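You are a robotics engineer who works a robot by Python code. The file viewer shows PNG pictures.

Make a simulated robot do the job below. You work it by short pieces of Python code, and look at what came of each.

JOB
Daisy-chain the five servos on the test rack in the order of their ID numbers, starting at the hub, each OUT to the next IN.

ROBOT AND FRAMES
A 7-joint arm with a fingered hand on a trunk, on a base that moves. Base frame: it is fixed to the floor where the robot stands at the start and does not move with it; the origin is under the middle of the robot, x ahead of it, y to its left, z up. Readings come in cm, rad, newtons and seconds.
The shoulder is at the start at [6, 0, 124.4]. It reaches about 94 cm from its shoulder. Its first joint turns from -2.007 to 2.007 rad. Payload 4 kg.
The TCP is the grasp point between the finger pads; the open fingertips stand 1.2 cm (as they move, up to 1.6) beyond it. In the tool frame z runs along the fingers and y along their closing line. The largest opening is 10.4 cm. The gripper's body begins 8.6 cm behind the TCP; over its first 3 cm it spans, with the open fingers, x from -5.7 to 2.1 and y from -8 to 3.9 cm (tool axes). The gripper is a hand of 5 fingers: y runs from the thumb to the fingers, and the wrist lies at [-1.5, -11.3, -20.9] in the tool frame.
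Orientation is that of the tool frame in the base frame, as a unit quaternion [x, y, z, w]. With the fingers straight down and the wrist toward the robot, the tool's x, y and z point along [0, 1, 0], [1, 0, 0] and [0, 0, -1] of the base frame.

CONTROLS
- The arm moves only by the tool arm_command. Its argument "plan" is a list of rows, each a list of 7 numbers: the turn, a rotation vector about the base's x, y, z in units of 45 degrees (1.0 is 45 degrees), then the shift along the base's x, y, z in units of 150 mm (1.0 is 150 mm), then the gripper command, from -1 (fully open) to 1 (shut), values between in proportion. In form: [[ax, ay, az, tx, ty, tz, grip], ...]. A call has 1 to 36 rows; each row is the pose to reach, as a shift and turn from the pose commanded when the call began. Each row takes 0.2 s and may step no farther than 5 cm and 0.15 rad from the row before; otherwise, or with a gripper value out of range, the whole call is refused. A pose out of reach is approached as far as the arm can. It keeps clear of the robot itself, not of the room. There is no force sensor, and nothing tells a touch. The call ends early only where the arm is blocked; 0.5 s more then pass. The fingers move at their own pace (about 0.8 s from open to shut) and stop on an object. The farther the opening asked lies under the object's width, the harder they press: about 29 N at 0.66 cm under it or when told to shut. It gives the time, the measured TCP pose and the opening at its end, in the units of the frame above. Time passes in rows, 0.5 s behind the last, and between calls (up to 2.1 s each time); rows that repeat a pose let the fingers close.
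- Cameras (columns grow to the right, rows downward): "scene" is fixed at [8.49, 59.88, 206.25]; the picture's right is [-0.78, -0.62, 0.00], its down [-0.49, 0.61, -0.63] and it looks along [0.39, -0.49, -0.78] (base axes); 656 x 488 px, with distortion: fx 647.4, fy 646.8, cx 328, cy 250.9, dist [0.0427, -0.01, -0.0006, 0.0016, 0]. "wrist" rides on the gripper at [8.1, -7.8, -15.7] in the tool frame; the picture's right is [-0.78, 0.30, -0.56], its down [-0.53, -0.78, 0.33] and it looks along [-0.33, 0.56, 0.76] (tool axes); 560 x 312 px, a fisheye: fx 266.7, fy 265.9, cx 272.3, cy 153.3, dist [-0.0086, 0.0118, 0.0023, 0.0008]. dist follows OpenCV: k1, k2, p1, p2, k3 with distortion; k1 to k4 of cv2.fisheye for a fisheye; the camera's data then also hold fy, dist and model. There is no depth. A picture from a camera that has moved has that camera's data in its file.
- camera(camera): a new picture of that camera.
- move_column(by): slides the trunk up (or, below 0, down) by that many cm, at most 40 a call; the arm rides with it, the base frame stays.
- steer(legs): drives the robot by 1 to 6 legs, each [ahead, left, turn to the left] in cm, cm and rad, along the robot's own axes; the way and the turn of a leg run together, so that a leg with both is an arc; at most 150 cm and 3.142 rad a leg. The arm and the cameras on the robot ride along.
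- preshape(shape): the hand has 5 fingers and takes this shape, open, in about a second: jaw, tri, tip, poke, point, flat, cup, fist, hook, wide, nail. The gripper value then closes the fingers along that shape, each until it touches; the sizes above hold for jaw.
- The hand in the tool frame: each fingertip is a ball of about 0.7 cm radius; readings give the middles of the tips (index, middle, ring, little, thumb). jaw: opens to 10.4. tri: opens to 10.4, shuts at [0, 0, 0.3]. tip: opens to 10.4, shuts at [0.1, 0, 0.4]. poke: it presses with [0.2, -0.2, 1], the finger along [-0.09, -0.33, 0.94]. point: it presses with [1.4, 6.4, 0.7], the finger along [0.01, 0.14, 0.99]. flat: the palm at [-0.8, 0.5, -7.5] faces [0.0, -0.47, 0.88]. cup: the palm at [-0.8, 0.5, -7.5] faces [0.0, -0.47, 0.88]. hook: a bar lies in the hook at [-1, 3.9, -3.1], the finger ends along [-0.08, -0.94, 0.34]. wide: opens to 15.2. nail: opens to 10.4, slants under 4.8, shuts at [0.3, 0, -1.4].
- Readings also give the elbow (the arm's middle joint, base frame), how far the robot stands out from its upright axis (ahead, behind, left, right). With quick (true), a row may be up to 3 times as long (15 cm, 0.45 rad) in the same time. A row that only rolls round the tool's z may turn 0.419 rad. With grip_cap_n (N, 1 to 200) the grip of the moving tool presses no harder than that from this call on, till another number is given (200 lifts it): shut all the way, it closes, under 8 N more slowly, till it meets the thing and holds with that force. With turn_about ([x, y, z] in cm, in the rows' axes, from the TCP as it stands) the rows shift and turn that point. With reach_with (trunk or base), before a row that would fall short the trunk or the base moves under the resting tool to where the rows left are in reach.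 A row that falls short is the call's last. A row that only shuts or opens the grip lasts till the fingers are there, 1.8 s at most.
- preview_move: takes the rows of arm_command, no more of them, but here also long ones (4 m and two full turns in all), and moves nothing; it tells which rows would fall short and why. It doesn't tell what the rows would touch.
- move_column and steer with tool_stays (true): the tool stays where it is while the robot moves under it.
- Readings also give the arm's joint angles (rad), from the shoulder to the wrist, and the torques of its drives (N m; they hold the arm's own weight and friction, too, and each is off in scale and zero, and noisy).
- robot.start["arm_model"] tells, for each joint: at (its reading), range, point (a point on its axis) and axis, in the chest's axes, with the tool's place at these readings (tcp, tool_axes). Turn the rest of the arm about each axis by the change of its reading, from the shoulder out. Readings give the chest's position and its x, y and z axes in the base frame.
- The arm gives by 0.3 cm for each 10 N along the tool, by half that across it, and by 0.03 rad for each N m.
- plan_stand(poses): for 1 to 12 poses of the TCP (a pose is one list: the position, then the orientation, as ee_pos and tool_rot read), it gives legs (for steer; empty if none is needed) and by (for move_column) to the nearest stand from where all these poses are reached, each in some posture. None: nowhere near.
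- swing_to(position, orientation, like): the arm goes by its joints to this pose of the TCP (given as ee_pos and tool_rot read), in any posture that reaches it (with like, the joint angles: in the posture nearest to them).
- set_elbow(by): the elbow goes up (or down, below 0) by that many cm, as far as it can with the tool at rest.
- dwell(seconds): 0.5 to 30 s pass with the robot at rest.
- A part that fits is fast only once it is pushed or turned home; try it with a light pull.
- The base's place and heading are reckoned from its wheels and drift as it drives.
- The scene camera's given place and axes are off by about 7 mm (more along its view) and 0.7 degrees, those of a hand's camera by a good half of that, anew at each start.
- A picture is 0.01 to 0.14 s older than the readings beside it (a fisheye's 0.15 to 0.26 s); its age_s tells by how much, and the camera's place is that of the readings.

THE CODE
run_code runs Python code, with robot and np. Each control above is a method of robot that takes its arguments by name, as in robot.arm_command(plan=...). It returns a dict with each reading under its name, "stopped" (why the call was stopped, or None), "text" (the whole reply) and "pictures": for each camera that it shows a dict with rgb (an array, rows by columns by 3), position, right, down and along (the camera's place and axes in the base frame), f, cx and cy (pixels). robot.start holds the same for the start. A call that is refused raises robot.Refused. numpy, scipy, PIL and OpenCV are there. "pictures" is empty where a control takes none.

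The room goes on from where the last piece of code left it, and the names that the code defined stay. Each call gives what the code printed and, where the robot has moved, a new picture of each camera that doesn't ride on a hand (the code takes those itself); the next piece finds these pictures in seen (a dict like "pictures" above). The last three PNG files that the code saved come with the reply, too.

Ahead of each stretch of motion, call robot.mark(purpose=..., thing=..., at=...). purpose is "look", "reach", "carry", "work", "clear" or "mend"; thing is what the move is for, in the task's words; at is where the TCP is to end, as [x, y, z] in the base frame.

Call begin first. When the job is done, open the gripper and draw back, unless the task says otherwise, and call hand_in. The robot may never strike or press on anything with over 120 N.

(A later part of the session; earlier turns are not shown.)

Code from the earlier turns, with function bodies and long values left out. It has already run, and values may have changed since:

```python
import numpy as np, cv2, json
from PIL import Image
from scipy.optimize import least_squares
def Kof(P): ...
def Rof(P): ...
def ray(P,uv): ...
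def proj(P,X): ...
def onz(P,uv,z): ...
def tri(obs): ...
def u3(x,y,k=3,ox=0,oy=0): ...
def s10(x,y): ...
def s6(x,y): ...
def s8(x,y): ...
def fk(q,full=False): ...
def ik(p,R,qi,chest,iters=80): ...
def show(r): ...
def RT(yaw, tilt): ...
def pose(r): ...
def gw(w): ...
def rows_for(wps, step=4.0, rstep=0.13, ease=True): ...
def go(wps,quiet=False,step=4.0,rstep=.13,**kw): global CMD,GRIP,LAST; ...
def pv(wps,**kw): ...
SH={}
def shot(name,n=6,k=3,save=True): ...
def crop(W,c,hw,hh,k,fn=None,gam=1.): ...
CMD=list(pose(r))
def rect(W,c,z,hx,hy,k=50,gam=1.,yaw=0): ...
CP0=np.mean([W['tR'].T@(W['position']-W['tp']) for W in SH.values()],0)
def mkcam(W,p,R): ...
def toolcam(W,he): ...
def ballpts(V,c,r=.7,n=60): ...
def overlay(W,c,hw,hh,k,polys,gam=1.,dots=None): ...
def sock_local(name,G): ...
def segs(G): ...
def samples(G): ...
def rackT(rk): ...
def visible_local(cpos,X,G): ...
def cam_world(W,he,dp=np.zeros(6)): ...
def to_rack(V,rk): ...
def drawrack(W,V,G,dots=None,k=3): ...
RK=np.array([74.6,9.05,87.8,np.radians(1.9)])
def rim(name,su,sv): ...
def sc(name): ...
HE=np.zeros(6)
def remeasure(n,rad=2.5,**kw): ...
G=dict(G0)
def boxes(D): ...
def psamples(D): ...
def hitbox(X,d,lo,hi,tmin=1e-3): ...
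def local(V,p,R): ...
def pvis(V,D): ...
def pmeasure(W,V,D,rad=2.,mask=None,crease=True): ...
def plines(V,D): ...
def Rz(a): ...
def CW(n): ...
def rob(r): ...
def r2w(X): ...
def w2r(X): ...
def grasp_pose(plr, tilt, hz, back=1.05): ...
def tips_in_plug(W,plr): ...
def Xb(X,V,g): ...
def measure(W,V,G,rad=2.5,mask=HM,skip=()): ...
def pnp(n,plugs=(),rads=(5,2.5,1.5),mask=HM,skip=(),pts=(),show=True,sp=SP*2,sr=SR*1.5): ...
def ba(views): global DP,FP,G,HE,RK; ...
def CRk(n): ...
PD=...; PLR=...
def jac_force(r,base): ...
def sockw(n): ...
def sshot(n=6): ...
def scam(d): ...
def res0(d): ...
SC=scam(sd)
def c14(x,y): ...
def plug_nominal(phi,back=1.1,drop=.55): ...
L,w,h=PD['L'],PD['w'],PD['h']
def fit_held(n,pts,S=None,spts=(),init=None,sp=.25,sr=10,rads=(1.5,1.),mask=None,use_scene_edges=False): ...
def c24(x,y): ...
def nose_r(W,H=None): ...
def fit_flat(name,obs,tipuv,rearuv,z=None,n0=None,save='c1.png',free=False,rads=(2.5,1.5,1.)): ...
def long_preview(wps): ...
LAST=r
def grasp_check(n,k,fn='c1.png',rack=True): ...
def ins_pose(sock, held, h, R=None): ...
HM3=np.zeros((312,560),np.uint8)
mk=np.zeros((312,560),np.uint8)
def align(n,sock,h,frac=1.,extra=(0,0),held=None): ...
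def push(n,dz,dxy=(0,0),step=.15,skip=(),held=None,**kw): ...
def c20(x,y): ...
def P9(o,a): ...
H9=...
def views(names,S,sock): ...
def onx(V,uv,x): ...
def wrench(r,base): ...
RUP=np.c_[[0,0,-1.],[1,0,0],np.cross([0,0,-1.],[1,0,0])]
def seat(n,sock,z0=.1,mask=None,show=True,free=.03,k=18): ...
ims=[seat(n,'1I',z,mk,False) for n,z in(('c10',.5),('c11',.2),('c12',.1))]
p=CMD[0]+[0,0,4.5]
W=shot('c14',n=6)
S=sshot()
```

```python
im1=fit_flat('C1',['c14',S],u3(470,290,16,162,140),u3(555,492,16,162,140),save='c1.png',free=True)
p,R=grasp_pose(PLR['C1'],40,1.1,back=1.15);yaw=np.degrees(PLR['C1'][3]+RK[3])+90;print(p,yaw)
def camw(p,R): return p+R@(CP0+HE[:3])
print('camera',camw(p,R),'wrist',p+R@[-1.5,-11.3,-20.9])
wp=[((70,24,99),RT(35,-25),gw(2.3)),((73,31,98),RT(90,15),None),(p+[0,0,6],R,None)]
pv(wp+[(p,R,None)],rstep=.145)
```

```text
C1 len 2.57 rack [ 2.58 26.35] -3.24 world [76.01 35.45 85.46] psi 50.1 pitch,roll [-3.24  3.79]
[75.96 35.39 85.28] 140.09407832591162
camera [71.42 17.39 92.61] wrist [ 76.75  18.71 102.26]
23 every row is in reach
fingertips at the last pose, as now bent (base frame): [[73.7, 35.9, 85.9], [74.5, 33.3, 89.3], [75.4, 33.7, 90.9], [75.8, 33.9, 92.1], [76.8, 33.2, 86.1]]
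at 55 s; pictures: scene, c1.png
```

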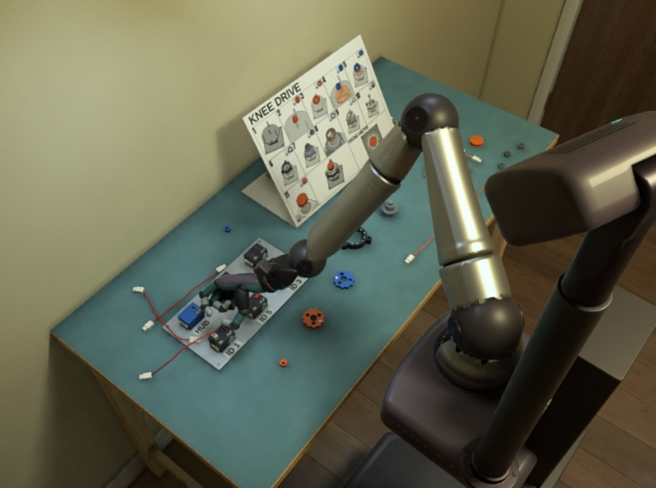

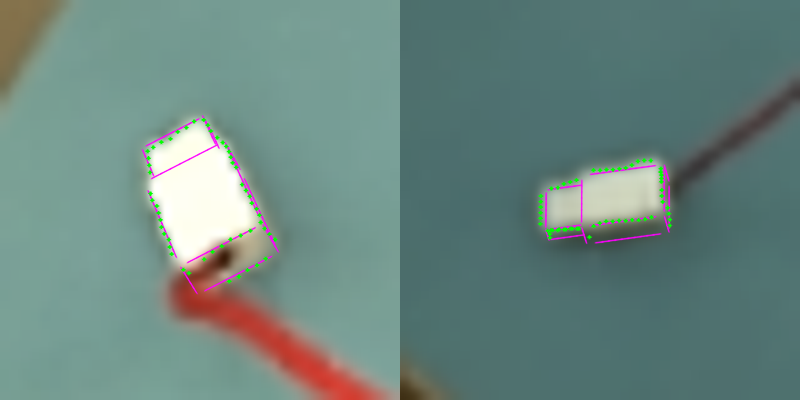

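```python
p,R=grasp_pose(PLR['C1'],42,1.1,back=1.15)
wp=[((70,24,99),RT(35,-25),gw(2.3)),((73,31,98),RT(90,15),None),(p+[0,0,4],R,None)]
robot.mark(purpose='reach',thing='other plug of the red lead, for the hub OUT',at=p.tolist())
go(wp,rstep=.145)
W=shot('d1',n=6);pnp('d1',mask=HM3,skip=['1I'],show=False)
```

```text
t 59.4 n 21 pos [75.87 35.44 89.07] err [-0.11  0.03 -0.25] roterr [ 0.01  0.02 -0.3 ] w 2.36 q [ 0.3   1.83  1.62  1.24 -1.06  0.93 -2.05] tips [0.29, 1.94, -1.34] [0.23, -2.03, -1.51] chest [17.21, 0.14, 116.38]
d1 edges 20 med 0.13 dp [-0.    0.02  0.01] [-0.    0.1  -0.16] TCP [75.87 35.46 89.08] minus cmd [-0.11  0.04 -0.24] [ 0.    0.12 -0.47]
at 59 s; pictures: scene, w_d1.png
```

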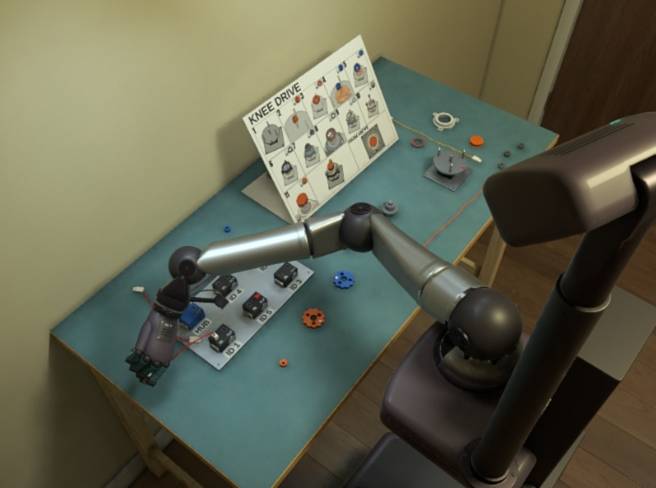

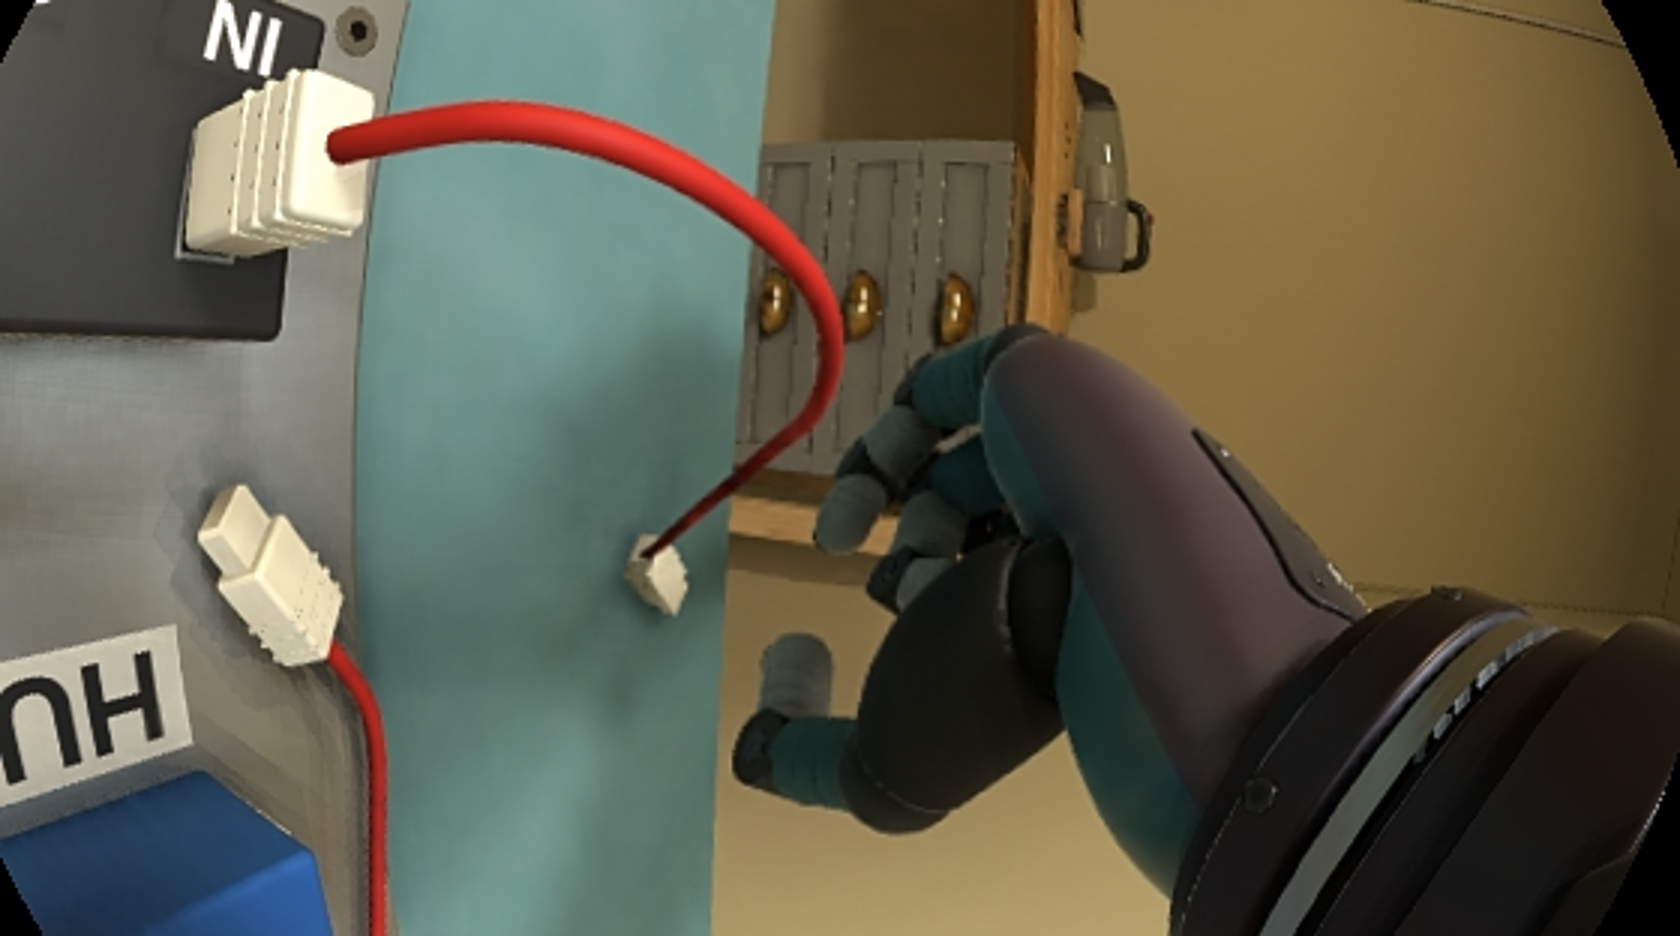

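```python
pnp('d1',mask=HM3,skip=['1I'],show=False,rads=(4,2,1.5))
W=SH['d1'];V=local(CRk('d1'),sock_local('1I',G),RUP)
Image.fromarray(overlay(W,(92,58),45,42,10,plines(V,PD)+[(proj(CRk('d1'),[a,b]),(0,255,255)) for a,b,t,_,nm in segs(G) if nm=='1I'])).save('c2.png')
fit_flat('C1',['d1','c14'],u3(680,600),u3(645,562),save=None)
off=W['vp']-W['cmd'][0]
p,R=grasp_pose(PLR['C1'],42,1.15,back=1.1);p=p-off
go([(p+[0,0,1.2],R,None,1.5),(p,R,None,.6)]);TQ=LAST['joint torques'];print(TQ)
W=grasp_check('d2','C1');Image.fromarray(W['rgb'].astype(np.uint8)).resize((1680,936),Image.BICUBIC).save('w.png')
```

```text
d1 edges 20 med 0.14 dp [0.   0.01 0.02] [ 0.    0.1  -0.16] TCP [75.87 35.45 89.09] minus cmd [-0.11  0.04 -0.23] [ 0.01  0.12 -0.47]
C1 len 2.25 rack [ 2.54 26.37] -3.3 world [75.97 35.46 85.4 ] psi 49.7 pitch,roll [0.01 0.  ]
t 60.7 n 4 pos [76.03 35.53 85.43] err [-0.06  0.11 -0.17] roterr [ 0.05 -0.08  0.07] w 2.36 q [ 0.28  1.89  1.59  1.19 -1.05  0.9  -2.11] tips [0.29, 1.94, -1.34] [0.23, -2.03, -1.51] chest [17.21, 0.15, 116.38]
[-0.86, -20.78, 5.17, 2.4, 0.84, -0.71, -0.04]
d2 edges 17 med 0.17 dp [-0.06 -0.01  0.05] [0.04 0.07 0.  ] TCP [75.97 35.52 85.48] minus cmd [-0.12  0.1  -0.12] [ 0.09 -0.    0.07]
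tips (along nose, across, height over table) [-1.08  1.98  1.21 -1.14 -1.99  1.37]
at 61 s; pictures: scene, c2.png, c1.png, w.png
```

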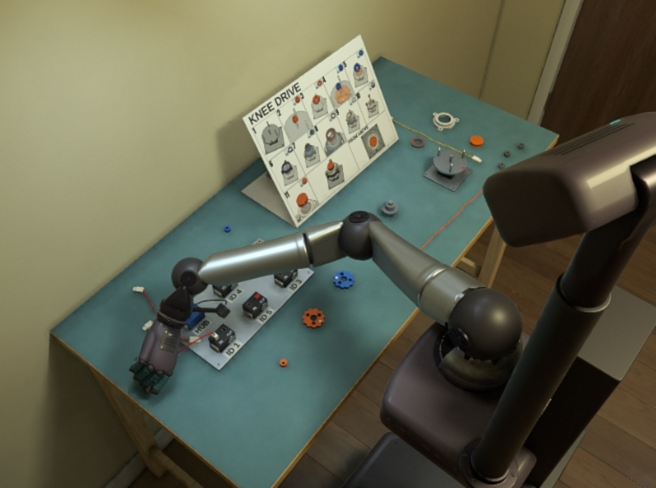

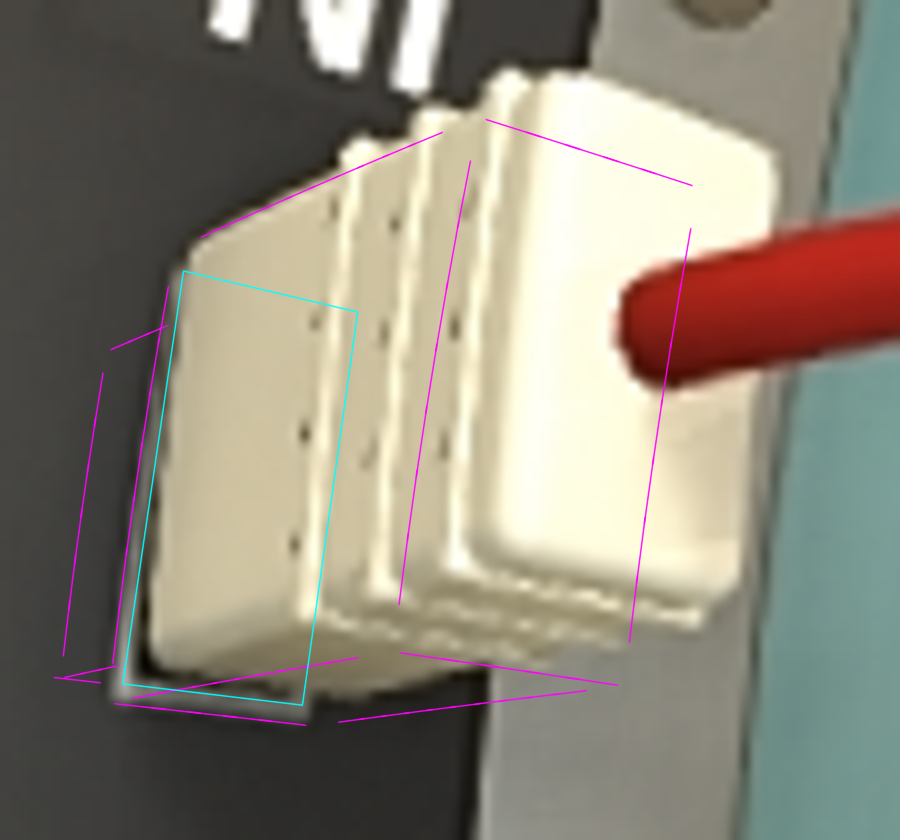

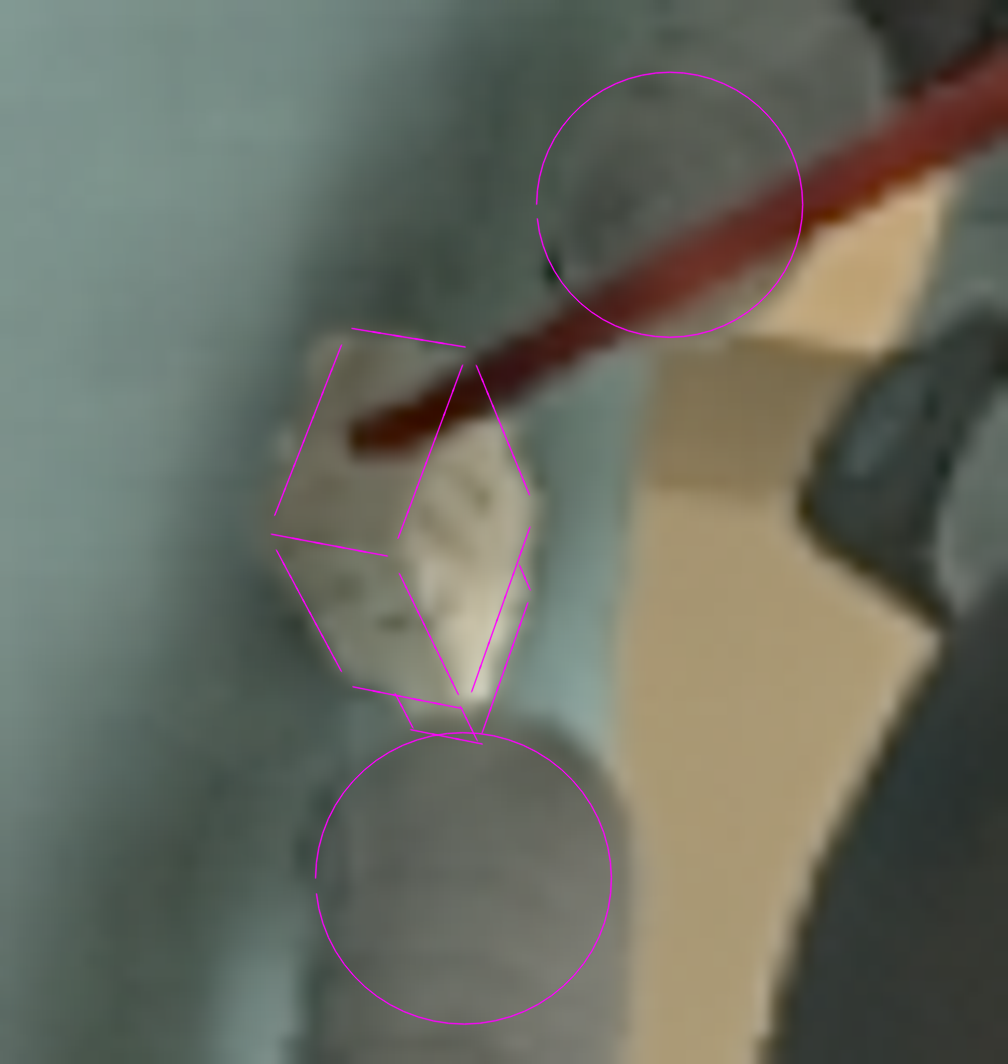

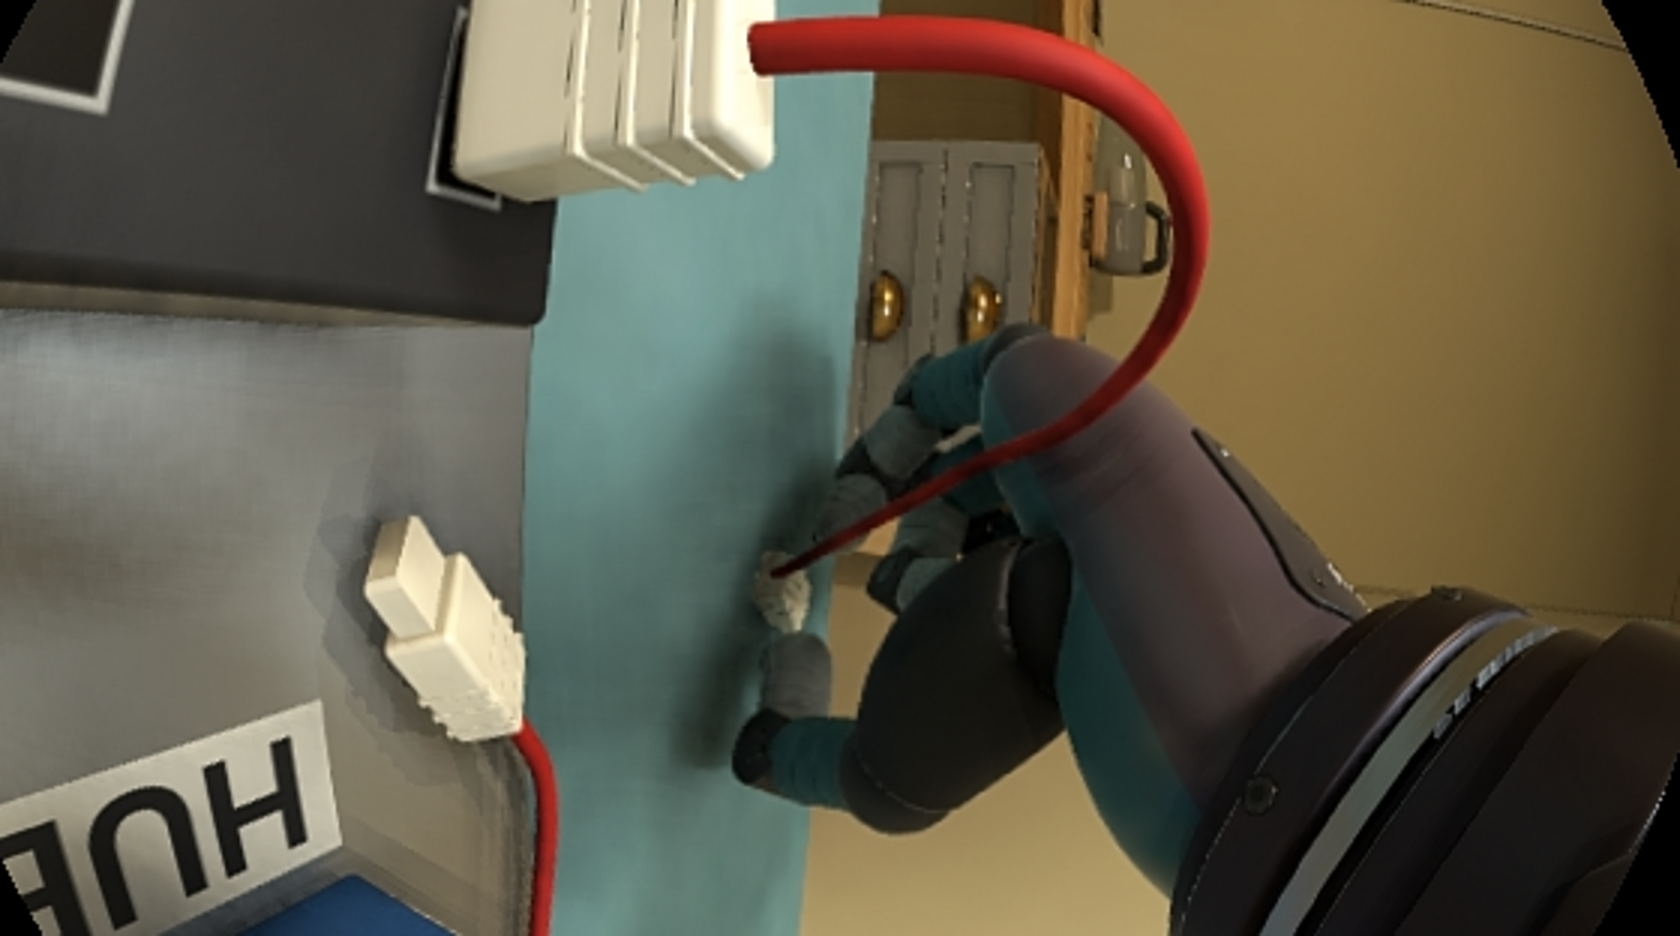

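```python
for n in('d1','d2'): pnp(n,mask=HM3,skip=[],show=False,rads=(4,2,1.5))
crop(SH['d2'],(190,40),70,40,12,'c1.png',gam=.8)
V=CRk('d2');W=SH['d2']
polys=[(proj(V,a+np.outer(np.linspace(0,1,10),b-a)),(0,255,255)) for a,b,t,_,nm in segs(G) if nm in('1I','1O','1')]
for z,col in((0,(255,0,255)),(.15,(0,255,0))):
    polys+=[(p_,col) for p_ in plines(local(V,sock_local('1I',G)+[0,0,z],RUP),PD)]
Image.fromarray(overlay(W,(140,56),140,56,6,polys)).save('c2.png')
crop(SH['d2'],(148,210),36,42,12,'c3.png',gam=1.8)
```

```text
d1 edges 30 med 0.18 dp [-0.02  0.06 -0.06] [ 0.04  0.1  -0.19] TCP [75.85 35.5  89.01] minus cmd [-0.13  0.09 -0.31] [ 0.04  0.12 -0.5 ]
d2 edges 25 med 0.29 dp [-0.04 -0.06  0.03] [-0.29  0.2  -0.02] TCP [75.99 35.47 85.46] minus cmd [-0.1   0.05 -0.14] [-0.24  0.12  0.05]
c1.png origin 120 0 k 12
c3.png origin 112 168 k 12
at 61 s; pictures: c1.png, c2.png, c3.png
```

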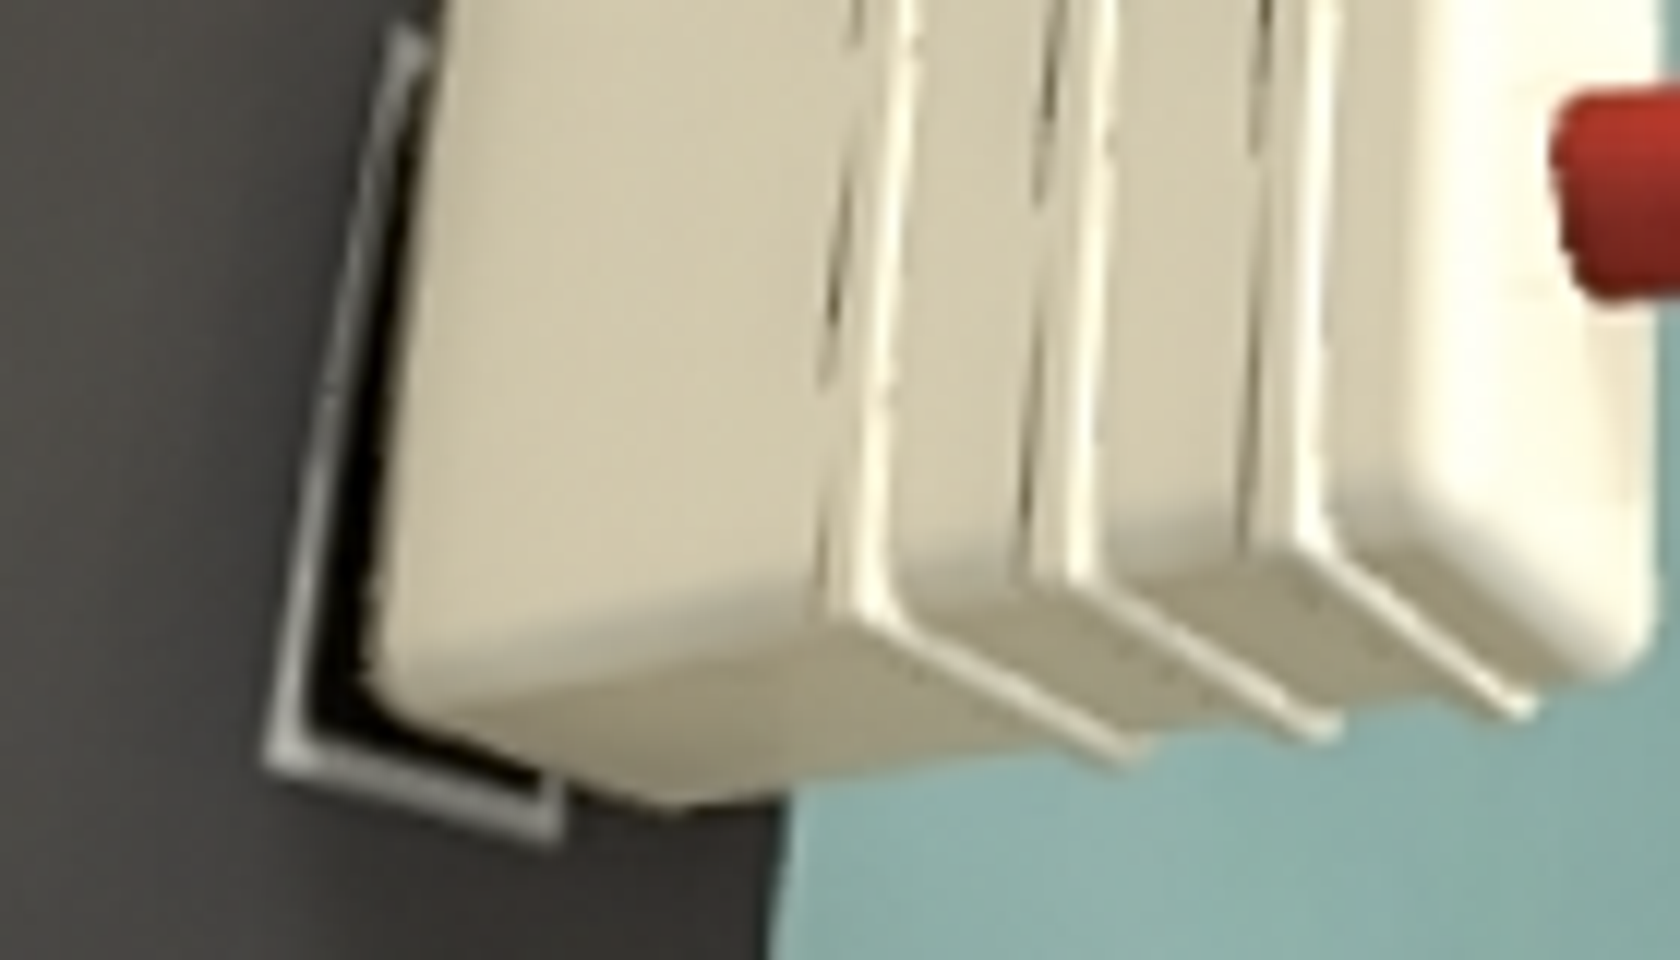

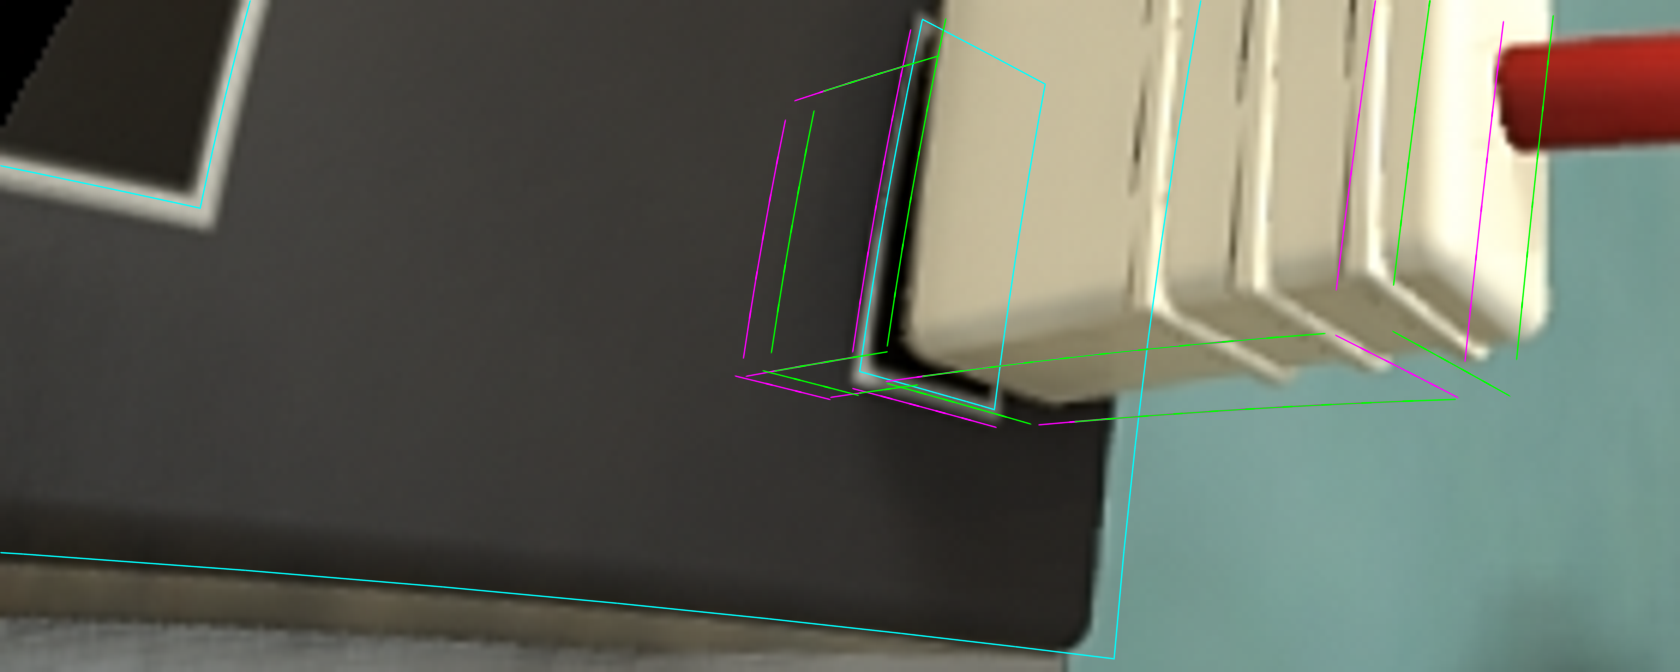

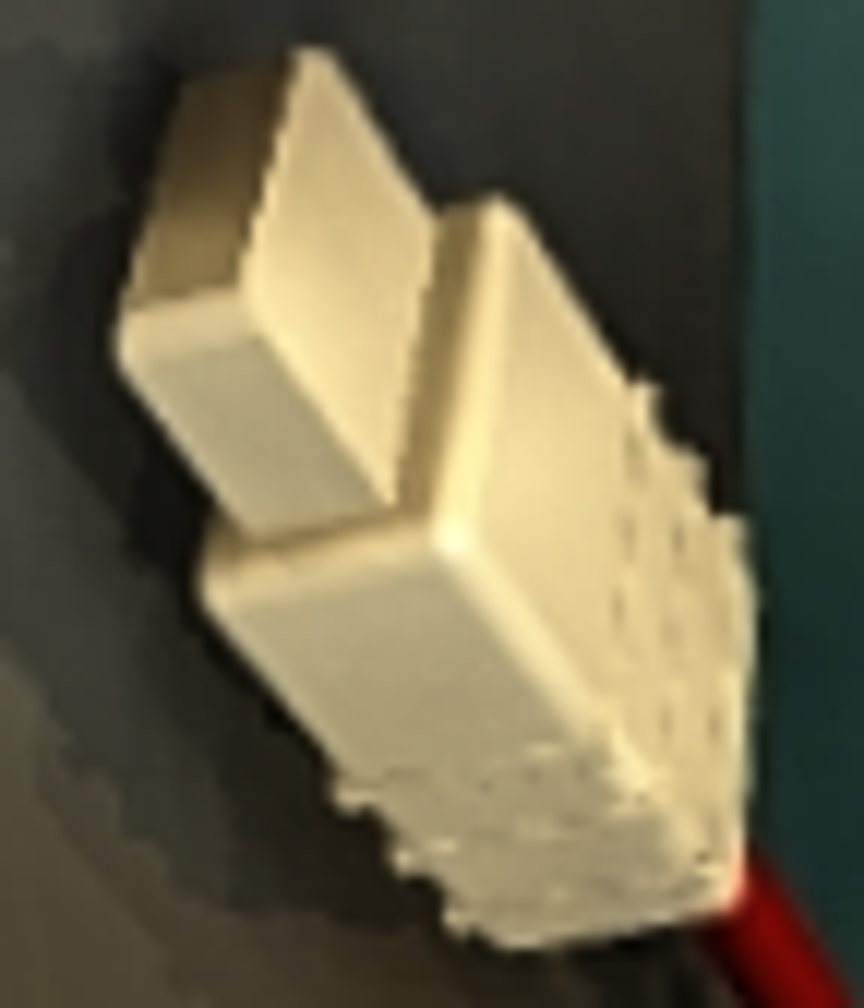

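```python
def k6(x,y): return u3(x,y,6,0,0)
def k12(x,y): return u3(x,y,12,120,0)
def k10(x,y): return u3(x,y,10,47,16)
# local camera fix from the socket rims
pnp('d2',mask=HM3,show=False,rads=(1.5,),pts=[(rim('1I',1,-1)(G),k12(288,755)),(rim('1I',1,1)(G),k12(550,822)),(rim('1I',-1,-1)(G),k12(405,48)),(rim('1O',1,1)(G),k6(203,212))]*3)
pnp('d1',mask=HM3,show=False,rads=(1.5,),pts=[(rim('1I',1,-1)(G),k10(123,690)),(rim('1I',1,1)(G),k10(300,712))]*3)
for n,X,uv in [('d2',rim('1I',1,-1)(G),k12(288,755)),('d2',rim('1I',1,1)(G),k12(550,822)),('d2',rim('1I',-1,-1)(G),k12(405,48)),('d1',rim('1I',1,-1)(G),k10(123,690)),('d1',rim('1I',1,1)(G),k10(300,712))]: print(n,proj(CRk(n),X)[0]-uv)
s0=sock_local('1I',G)
P={}
for nm,a,b in [('rib1 +x -y',k12(875,612),k10(310,612)),('rib2',k12(1080,575),k10(380,588)),('rib3',k12(1310,535),k10(458,560)),('rib3 +x +y',k12(1525,708),k10(697,615)),('cord',k12(1600,195),k10(650,325)),('base corner',k12(385,690),k10(160,655))]:
    X,e=tri([(CRk('d2'),a),(CRk('d1'),b)]);print(nm,X-s0,e)
print('rib3 -x -y on x plane');
for nm,uv in [('rib1',k10(358,150)),('rib2',k10(432,115)),('rib3',k10(510,80))]: print(nm,[onz(CRk('d1'),uv,z)[0]-s0 for z in(1.,1.3,1.6)])
```

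```text
d2 edges 23 med 0.23 dp [-0.04 -0.05  0.06] [-0.19  0.14 -0.  ] TCP [75.99 35.48 85.49] minus cmd [-0.1   0.06 -0.11] [-0.14  0.06  0.07]
d1 edges 28 med 0.13 dp [-0.02  0.04 -0.02] [ 0.05  0.09 -0.17] TCP [75.85 35.48 89.05] minus cmd [-0.14  0.07 -0.27] [ 0.06  0.11 -0.48]
d2 [-0.81 -1.  ]
d2 [-0.24 -0.23]
d2 [-0.04 -0.8 ]
d1 [-0.49 -0.1 ]
d1 [-0.06 -0.18]
rib1 +x -y [ 0.46 -0.25  1.06] [array([-0.1, -0.7]), array([0.1, 0.5])]
rib2 [ 0.43 -0.21  1.34] [array([-0.1, -0.8]), array([0.1, 0.5])]
rib3 [ 0.39 -0.18  1.64] [array([-0.1, -0.9]), array([0.1, 0.6])]
rib3 +x +y [0.4  0.58 1.56] [array([-0.1, -0.7]), array([0.1, 0.5])]
cord [-0.19  0.16  1.8 ] [array([-0.1, -0.9]), array([0.2, 0.6])]
base corner [ 0.48 -0.25  0.16] [array([-0. , -0.3]), array([0. , 0.2])]
rib3 -x -y on x plane
rib1 [array([-0.68, -0.3 ,  1.  ]), array([-0.58, -0.45,  1.3 ]), array([-0.48, -0.6 ,  1.6 ])]
rib2 [array([-0.82, -0.11,  1.  ]), array([-0.71, -0.27,  1.3 ]), array([-0.6 , -0.43,  1.6 ])]
rib3 [array([-0.97,  0.1 ,  1.  ]), array([-0.85, -0.07,  1.3 ]), array([-0.74, -0.24,  1.6 ])]
at 61 s; pictures: none, as the robot has not moved
```

```python
p=CMD[0]+[0,0,-.75]
go([(p,None,None,.3),(None,None,None),(None,None,1.)],grip_cap_n=6);print(jac_force(LAST,TQ))
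W=shot('d3',n=4,save=False);im1=crop(W,(268,198),24,26,14,gam=.7)
p=CMD[0]+[0,0,3.2]
robot.mark(purpose='carry',thing='plug of the red lead to the hub OUT',at=p.tolist())
go([(p,None,None,.8)])
W=shot('d4',n=4);im2=crop(W,(268,198),24,26,14,gam=.7)
Image.fromarray(np.hstack([np.array(im1),np.array(im2)])).save('c1.png')
```

```text
t 62.2 n 5 pos [75.92 35.65 85.01] err [-0.17  0.23  0.16] roterr [0.08 0.22 0.  ] w 1.1 q [ 0.28  1.9   1.59  1.19 -1.05  0.9  -2.12] tips [0.37, 1.06, -1.39] [0.27, -1.45, -1.55] chest [17.2, 0.06, 116.43]
[-1.54  1.36  6.26]
t 63.6 n 4 pos [76.06 35.43 87.86] err [-0.03  0.01 -0.19] roterr [-0.11  0.13 -0.07] w 0.82 q [ 0.29  1.85  1.61  1.22 -1.06  0.92 -2.07] tips [0.3, 1.03, -1.38] [0.29, -1.31, -1.54] chest [17.15, 0.19, 116.34]
at 64 s; pictures: scene, w_d4.png, c1.png
```

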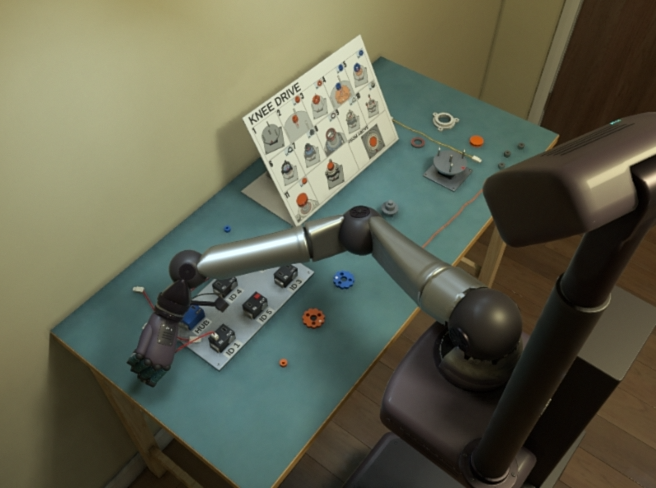

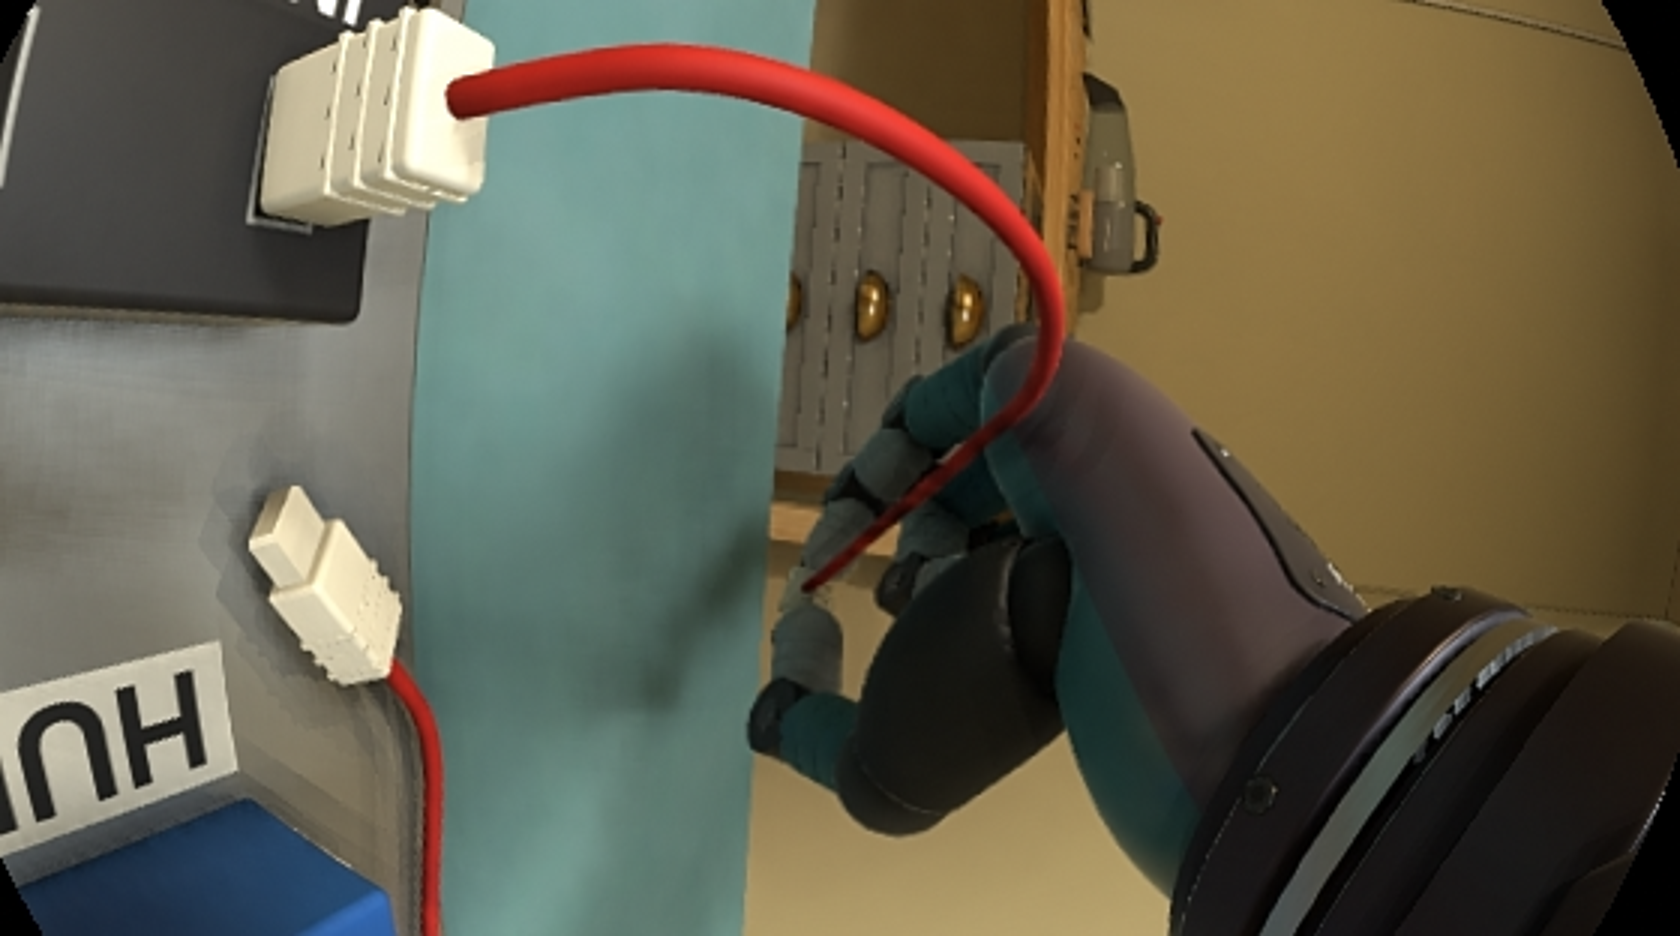

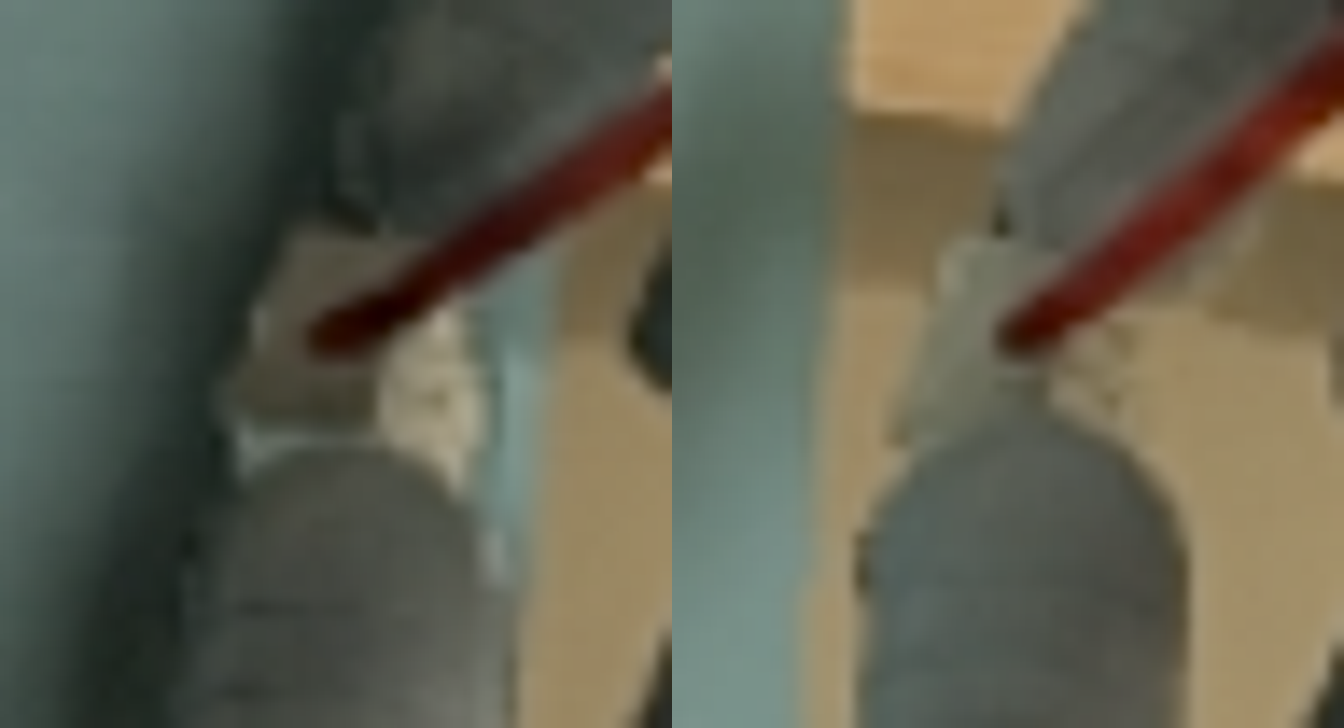

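```python
H0=plug_nominal(43,1.15,.37)
p,R=ins_pose('hubO',H0,1.4);print(p)
wp=[((77.5,33,93),RT(115,22),None),((80,27,94.5),RT(60,-10),None),(p+[.3,1.5,2],RT(12,-40),None),(p,R,None,1.2)]
pv(wp,rstep=.125)
robot.mark(purpose='carry',thing='plug of the red lead to the hub OUT',at=p.tolist())
go(wp,rstep=.125,grip_cap_n=8)
def hover(n,sock):
    W=shot(n,n=6);pnp(n,mask=HM3,skip=[sock],show=False);S=sshot()
    im1=np.array(crop(W,(267,197),16,16,24,gam=1.3));c=proj(SC,sock_local(sock,G)+[0,0,2.2])[0];im2=np.array(crop(S,c,12,12,32,gam=.8))
    Image.fromarray(np.hstack([im1,im2])).save('c1.png');W['S']=S;W['so']=np.round(c-12).astype(int);print('wrist origin 251,181 k24; scene origin',W['so'],'k32 at x offset 768')
    return W,S
W,S=hover('d5','hubO')
```

```text
[78.58 18.84 90.86]
25 every row is in reach
fingertips at the last pose, as now bent (base frame): [[79.5, 18.1, 91.9], [78.4, 14.4, 93.8], [78.2, 12.7, 93.0], [78.1, 11.4, 92.6], [77.3, 17.9, 91.9]]
t 69.2 n 25 pos [78.52 18.85 90.8 ] err [-0.06  0.01 -0.06] roterr [-0.18  0.2   0.18] w 0.81 q [ 0.6   1.28  0.89  1.69 -0.75 -0.13  0.56] tips [0.3, 1.03, -1.38] [0.29, -1.31, -1.54] chest [17.24, 0.08, 116.31]
d5 edges 28 med 0.1 dp [-0.05  0.02  0.03] [ 0.05 -0.02  0.06] TCP [78.47 18.87 90.83] minus cmd [-0.11  0.03 -0.03] [-0.13  0.18  0.24]
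wrist origin 251,181 k24; scene origin [180 290] k32 at x offset 768
at 69 s; pictures: scene, w_d5.png, c1.png
```

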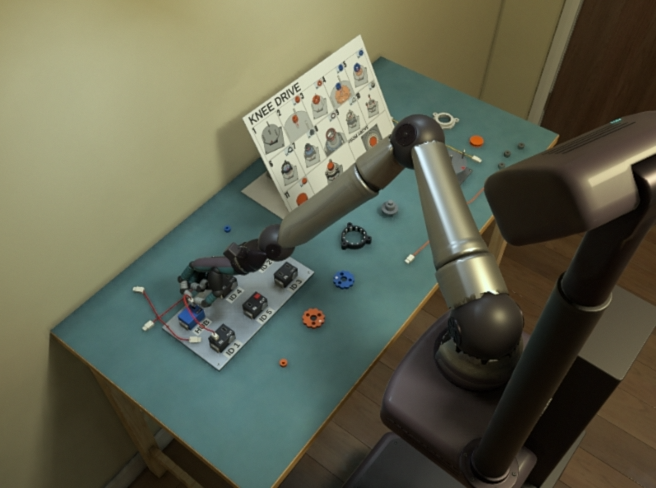

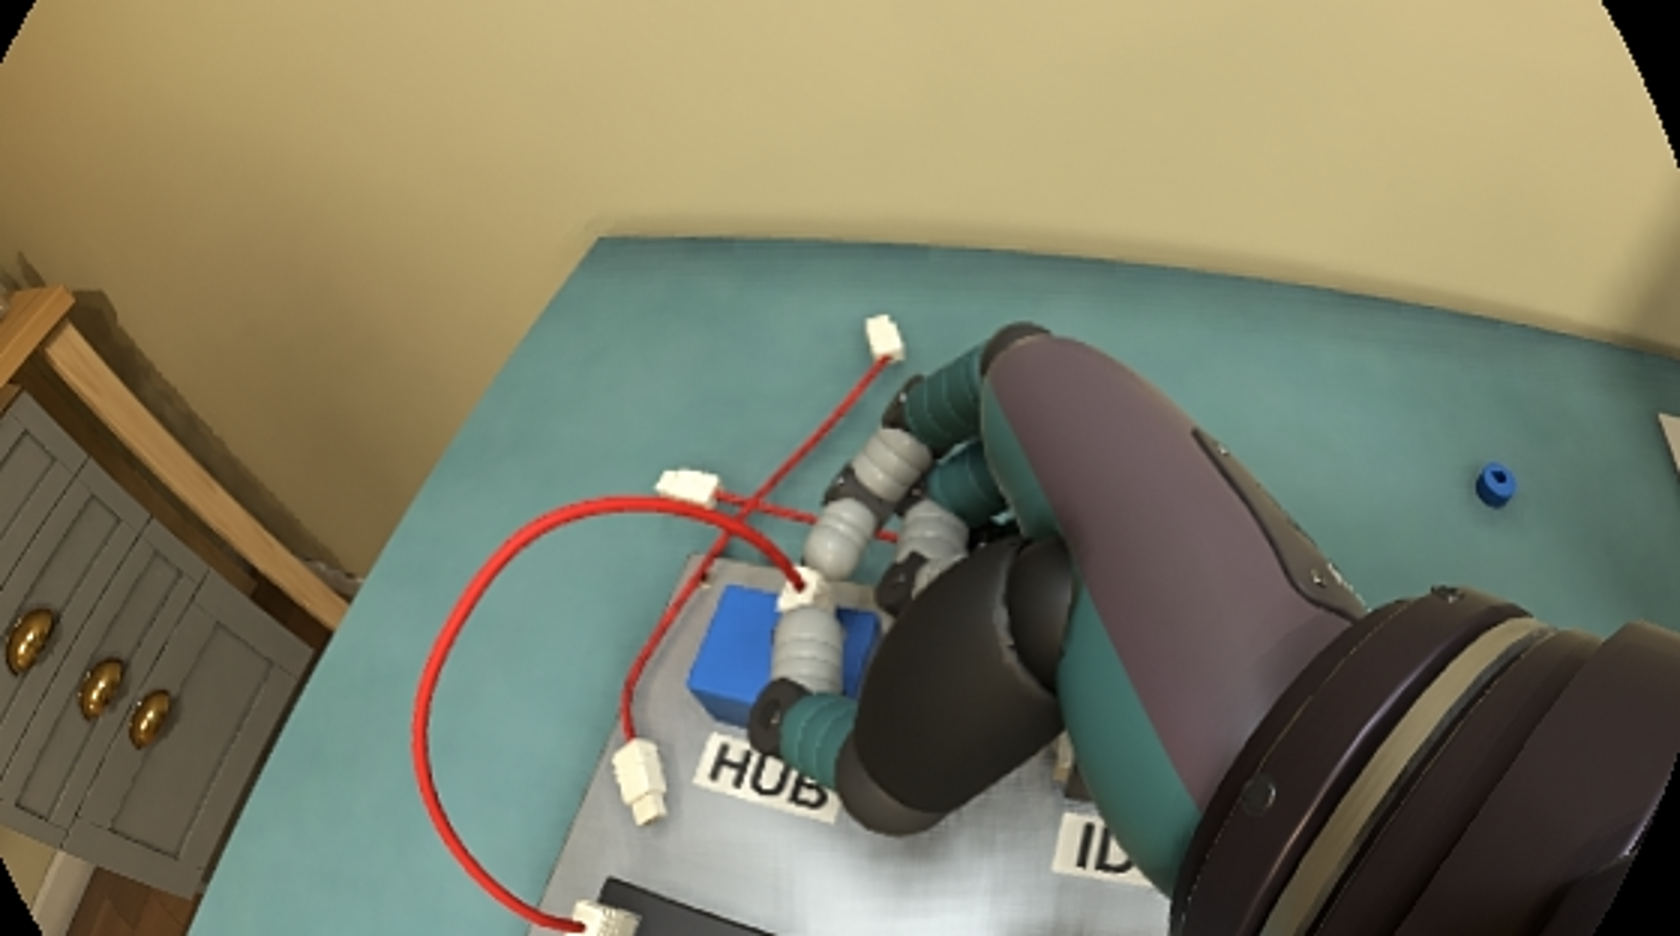

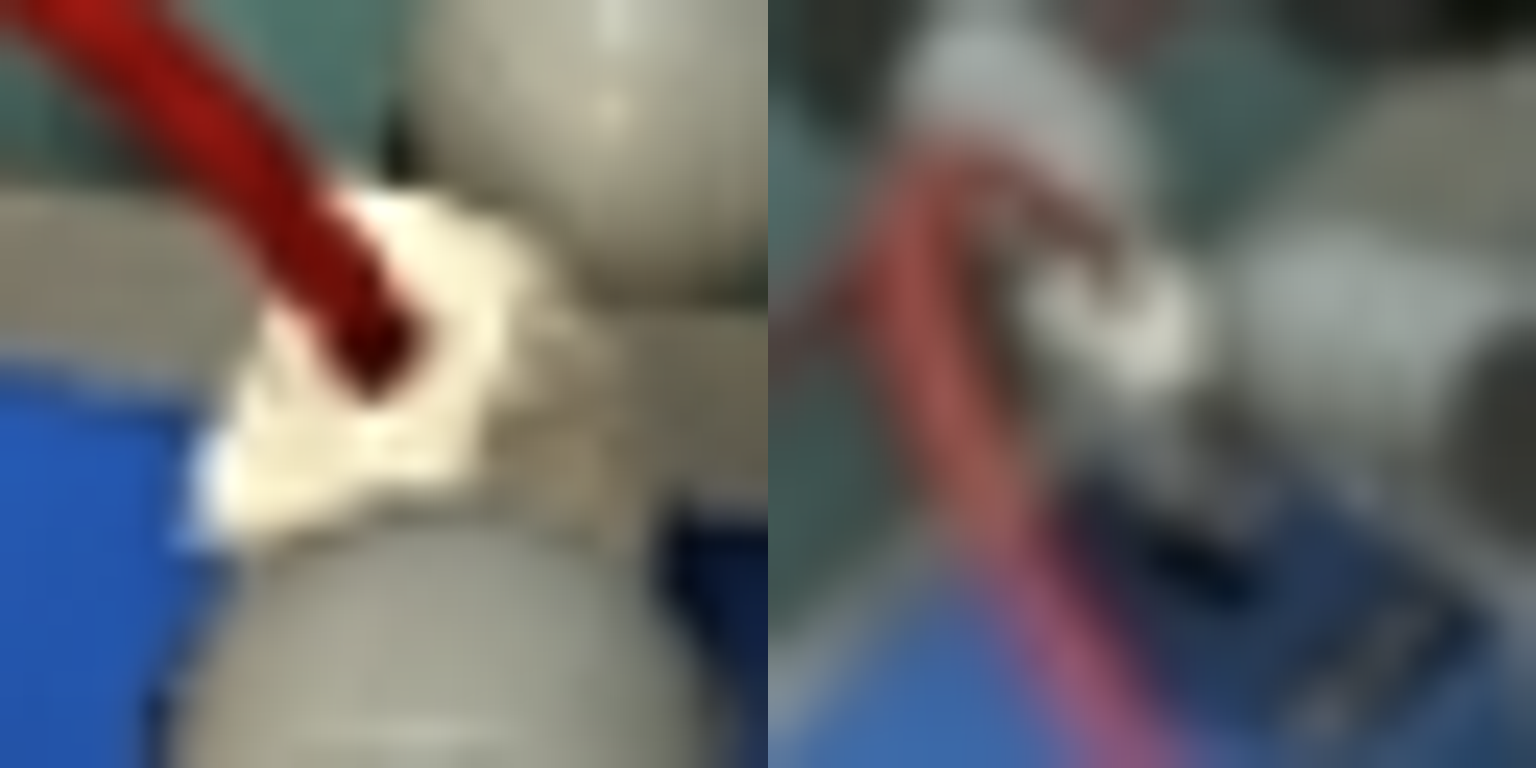

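```python
def cw(x,y): return u3(x,y,24,251,181)
def cs(W,x,y): return u3(x-768,y,32,*W['so'])
def stretch(W,c,hw,k,lo,hi):
    V=dict(W);V['rgb']=np.clip((W['rgb']-lo)/(hi-lo),0,1)*255;return np.array(crop(V,c,hw,hw,k))
im=np.hstack([stretch(W,(267,197),16,24,70,200),stretch(S,W['so']+12,12,32,40,150)]);Image.fromarray(im).save('c2.png')
mk=np.zeros((312,560),np.uint8);cv2.circle(mk,(269,214),12,1,-1);cv2.circle(mk,(277,184),10,1,-1)
pts=[((-L,w,h),cw(535,245),.6),((-L,-w,-h),cw(205,505),.7),((-L,0,0),cw(380,358),.5)]
H=fit_held('d5',pts,S,[((-L,0,0),cs(W,1112,305),.3)],H0,mask=mk,sr=7)
```

```text
shift [ 0.43 -0.19 -0.08] rot(roll,pitch,yaw) [ 0.43  0.79 -6.08] sd [0.06 0.1  0.09] [2.33 2.45 3.29]
in rack: shoulder [4.2  9.31 1.68] nose tip [4.12 9.32 0.95] axis [-0.11  0.01 -0.99] width dir [ 0.99 -0.   -0.11]
at 69 s; pictures: c2.png, c1.png
```

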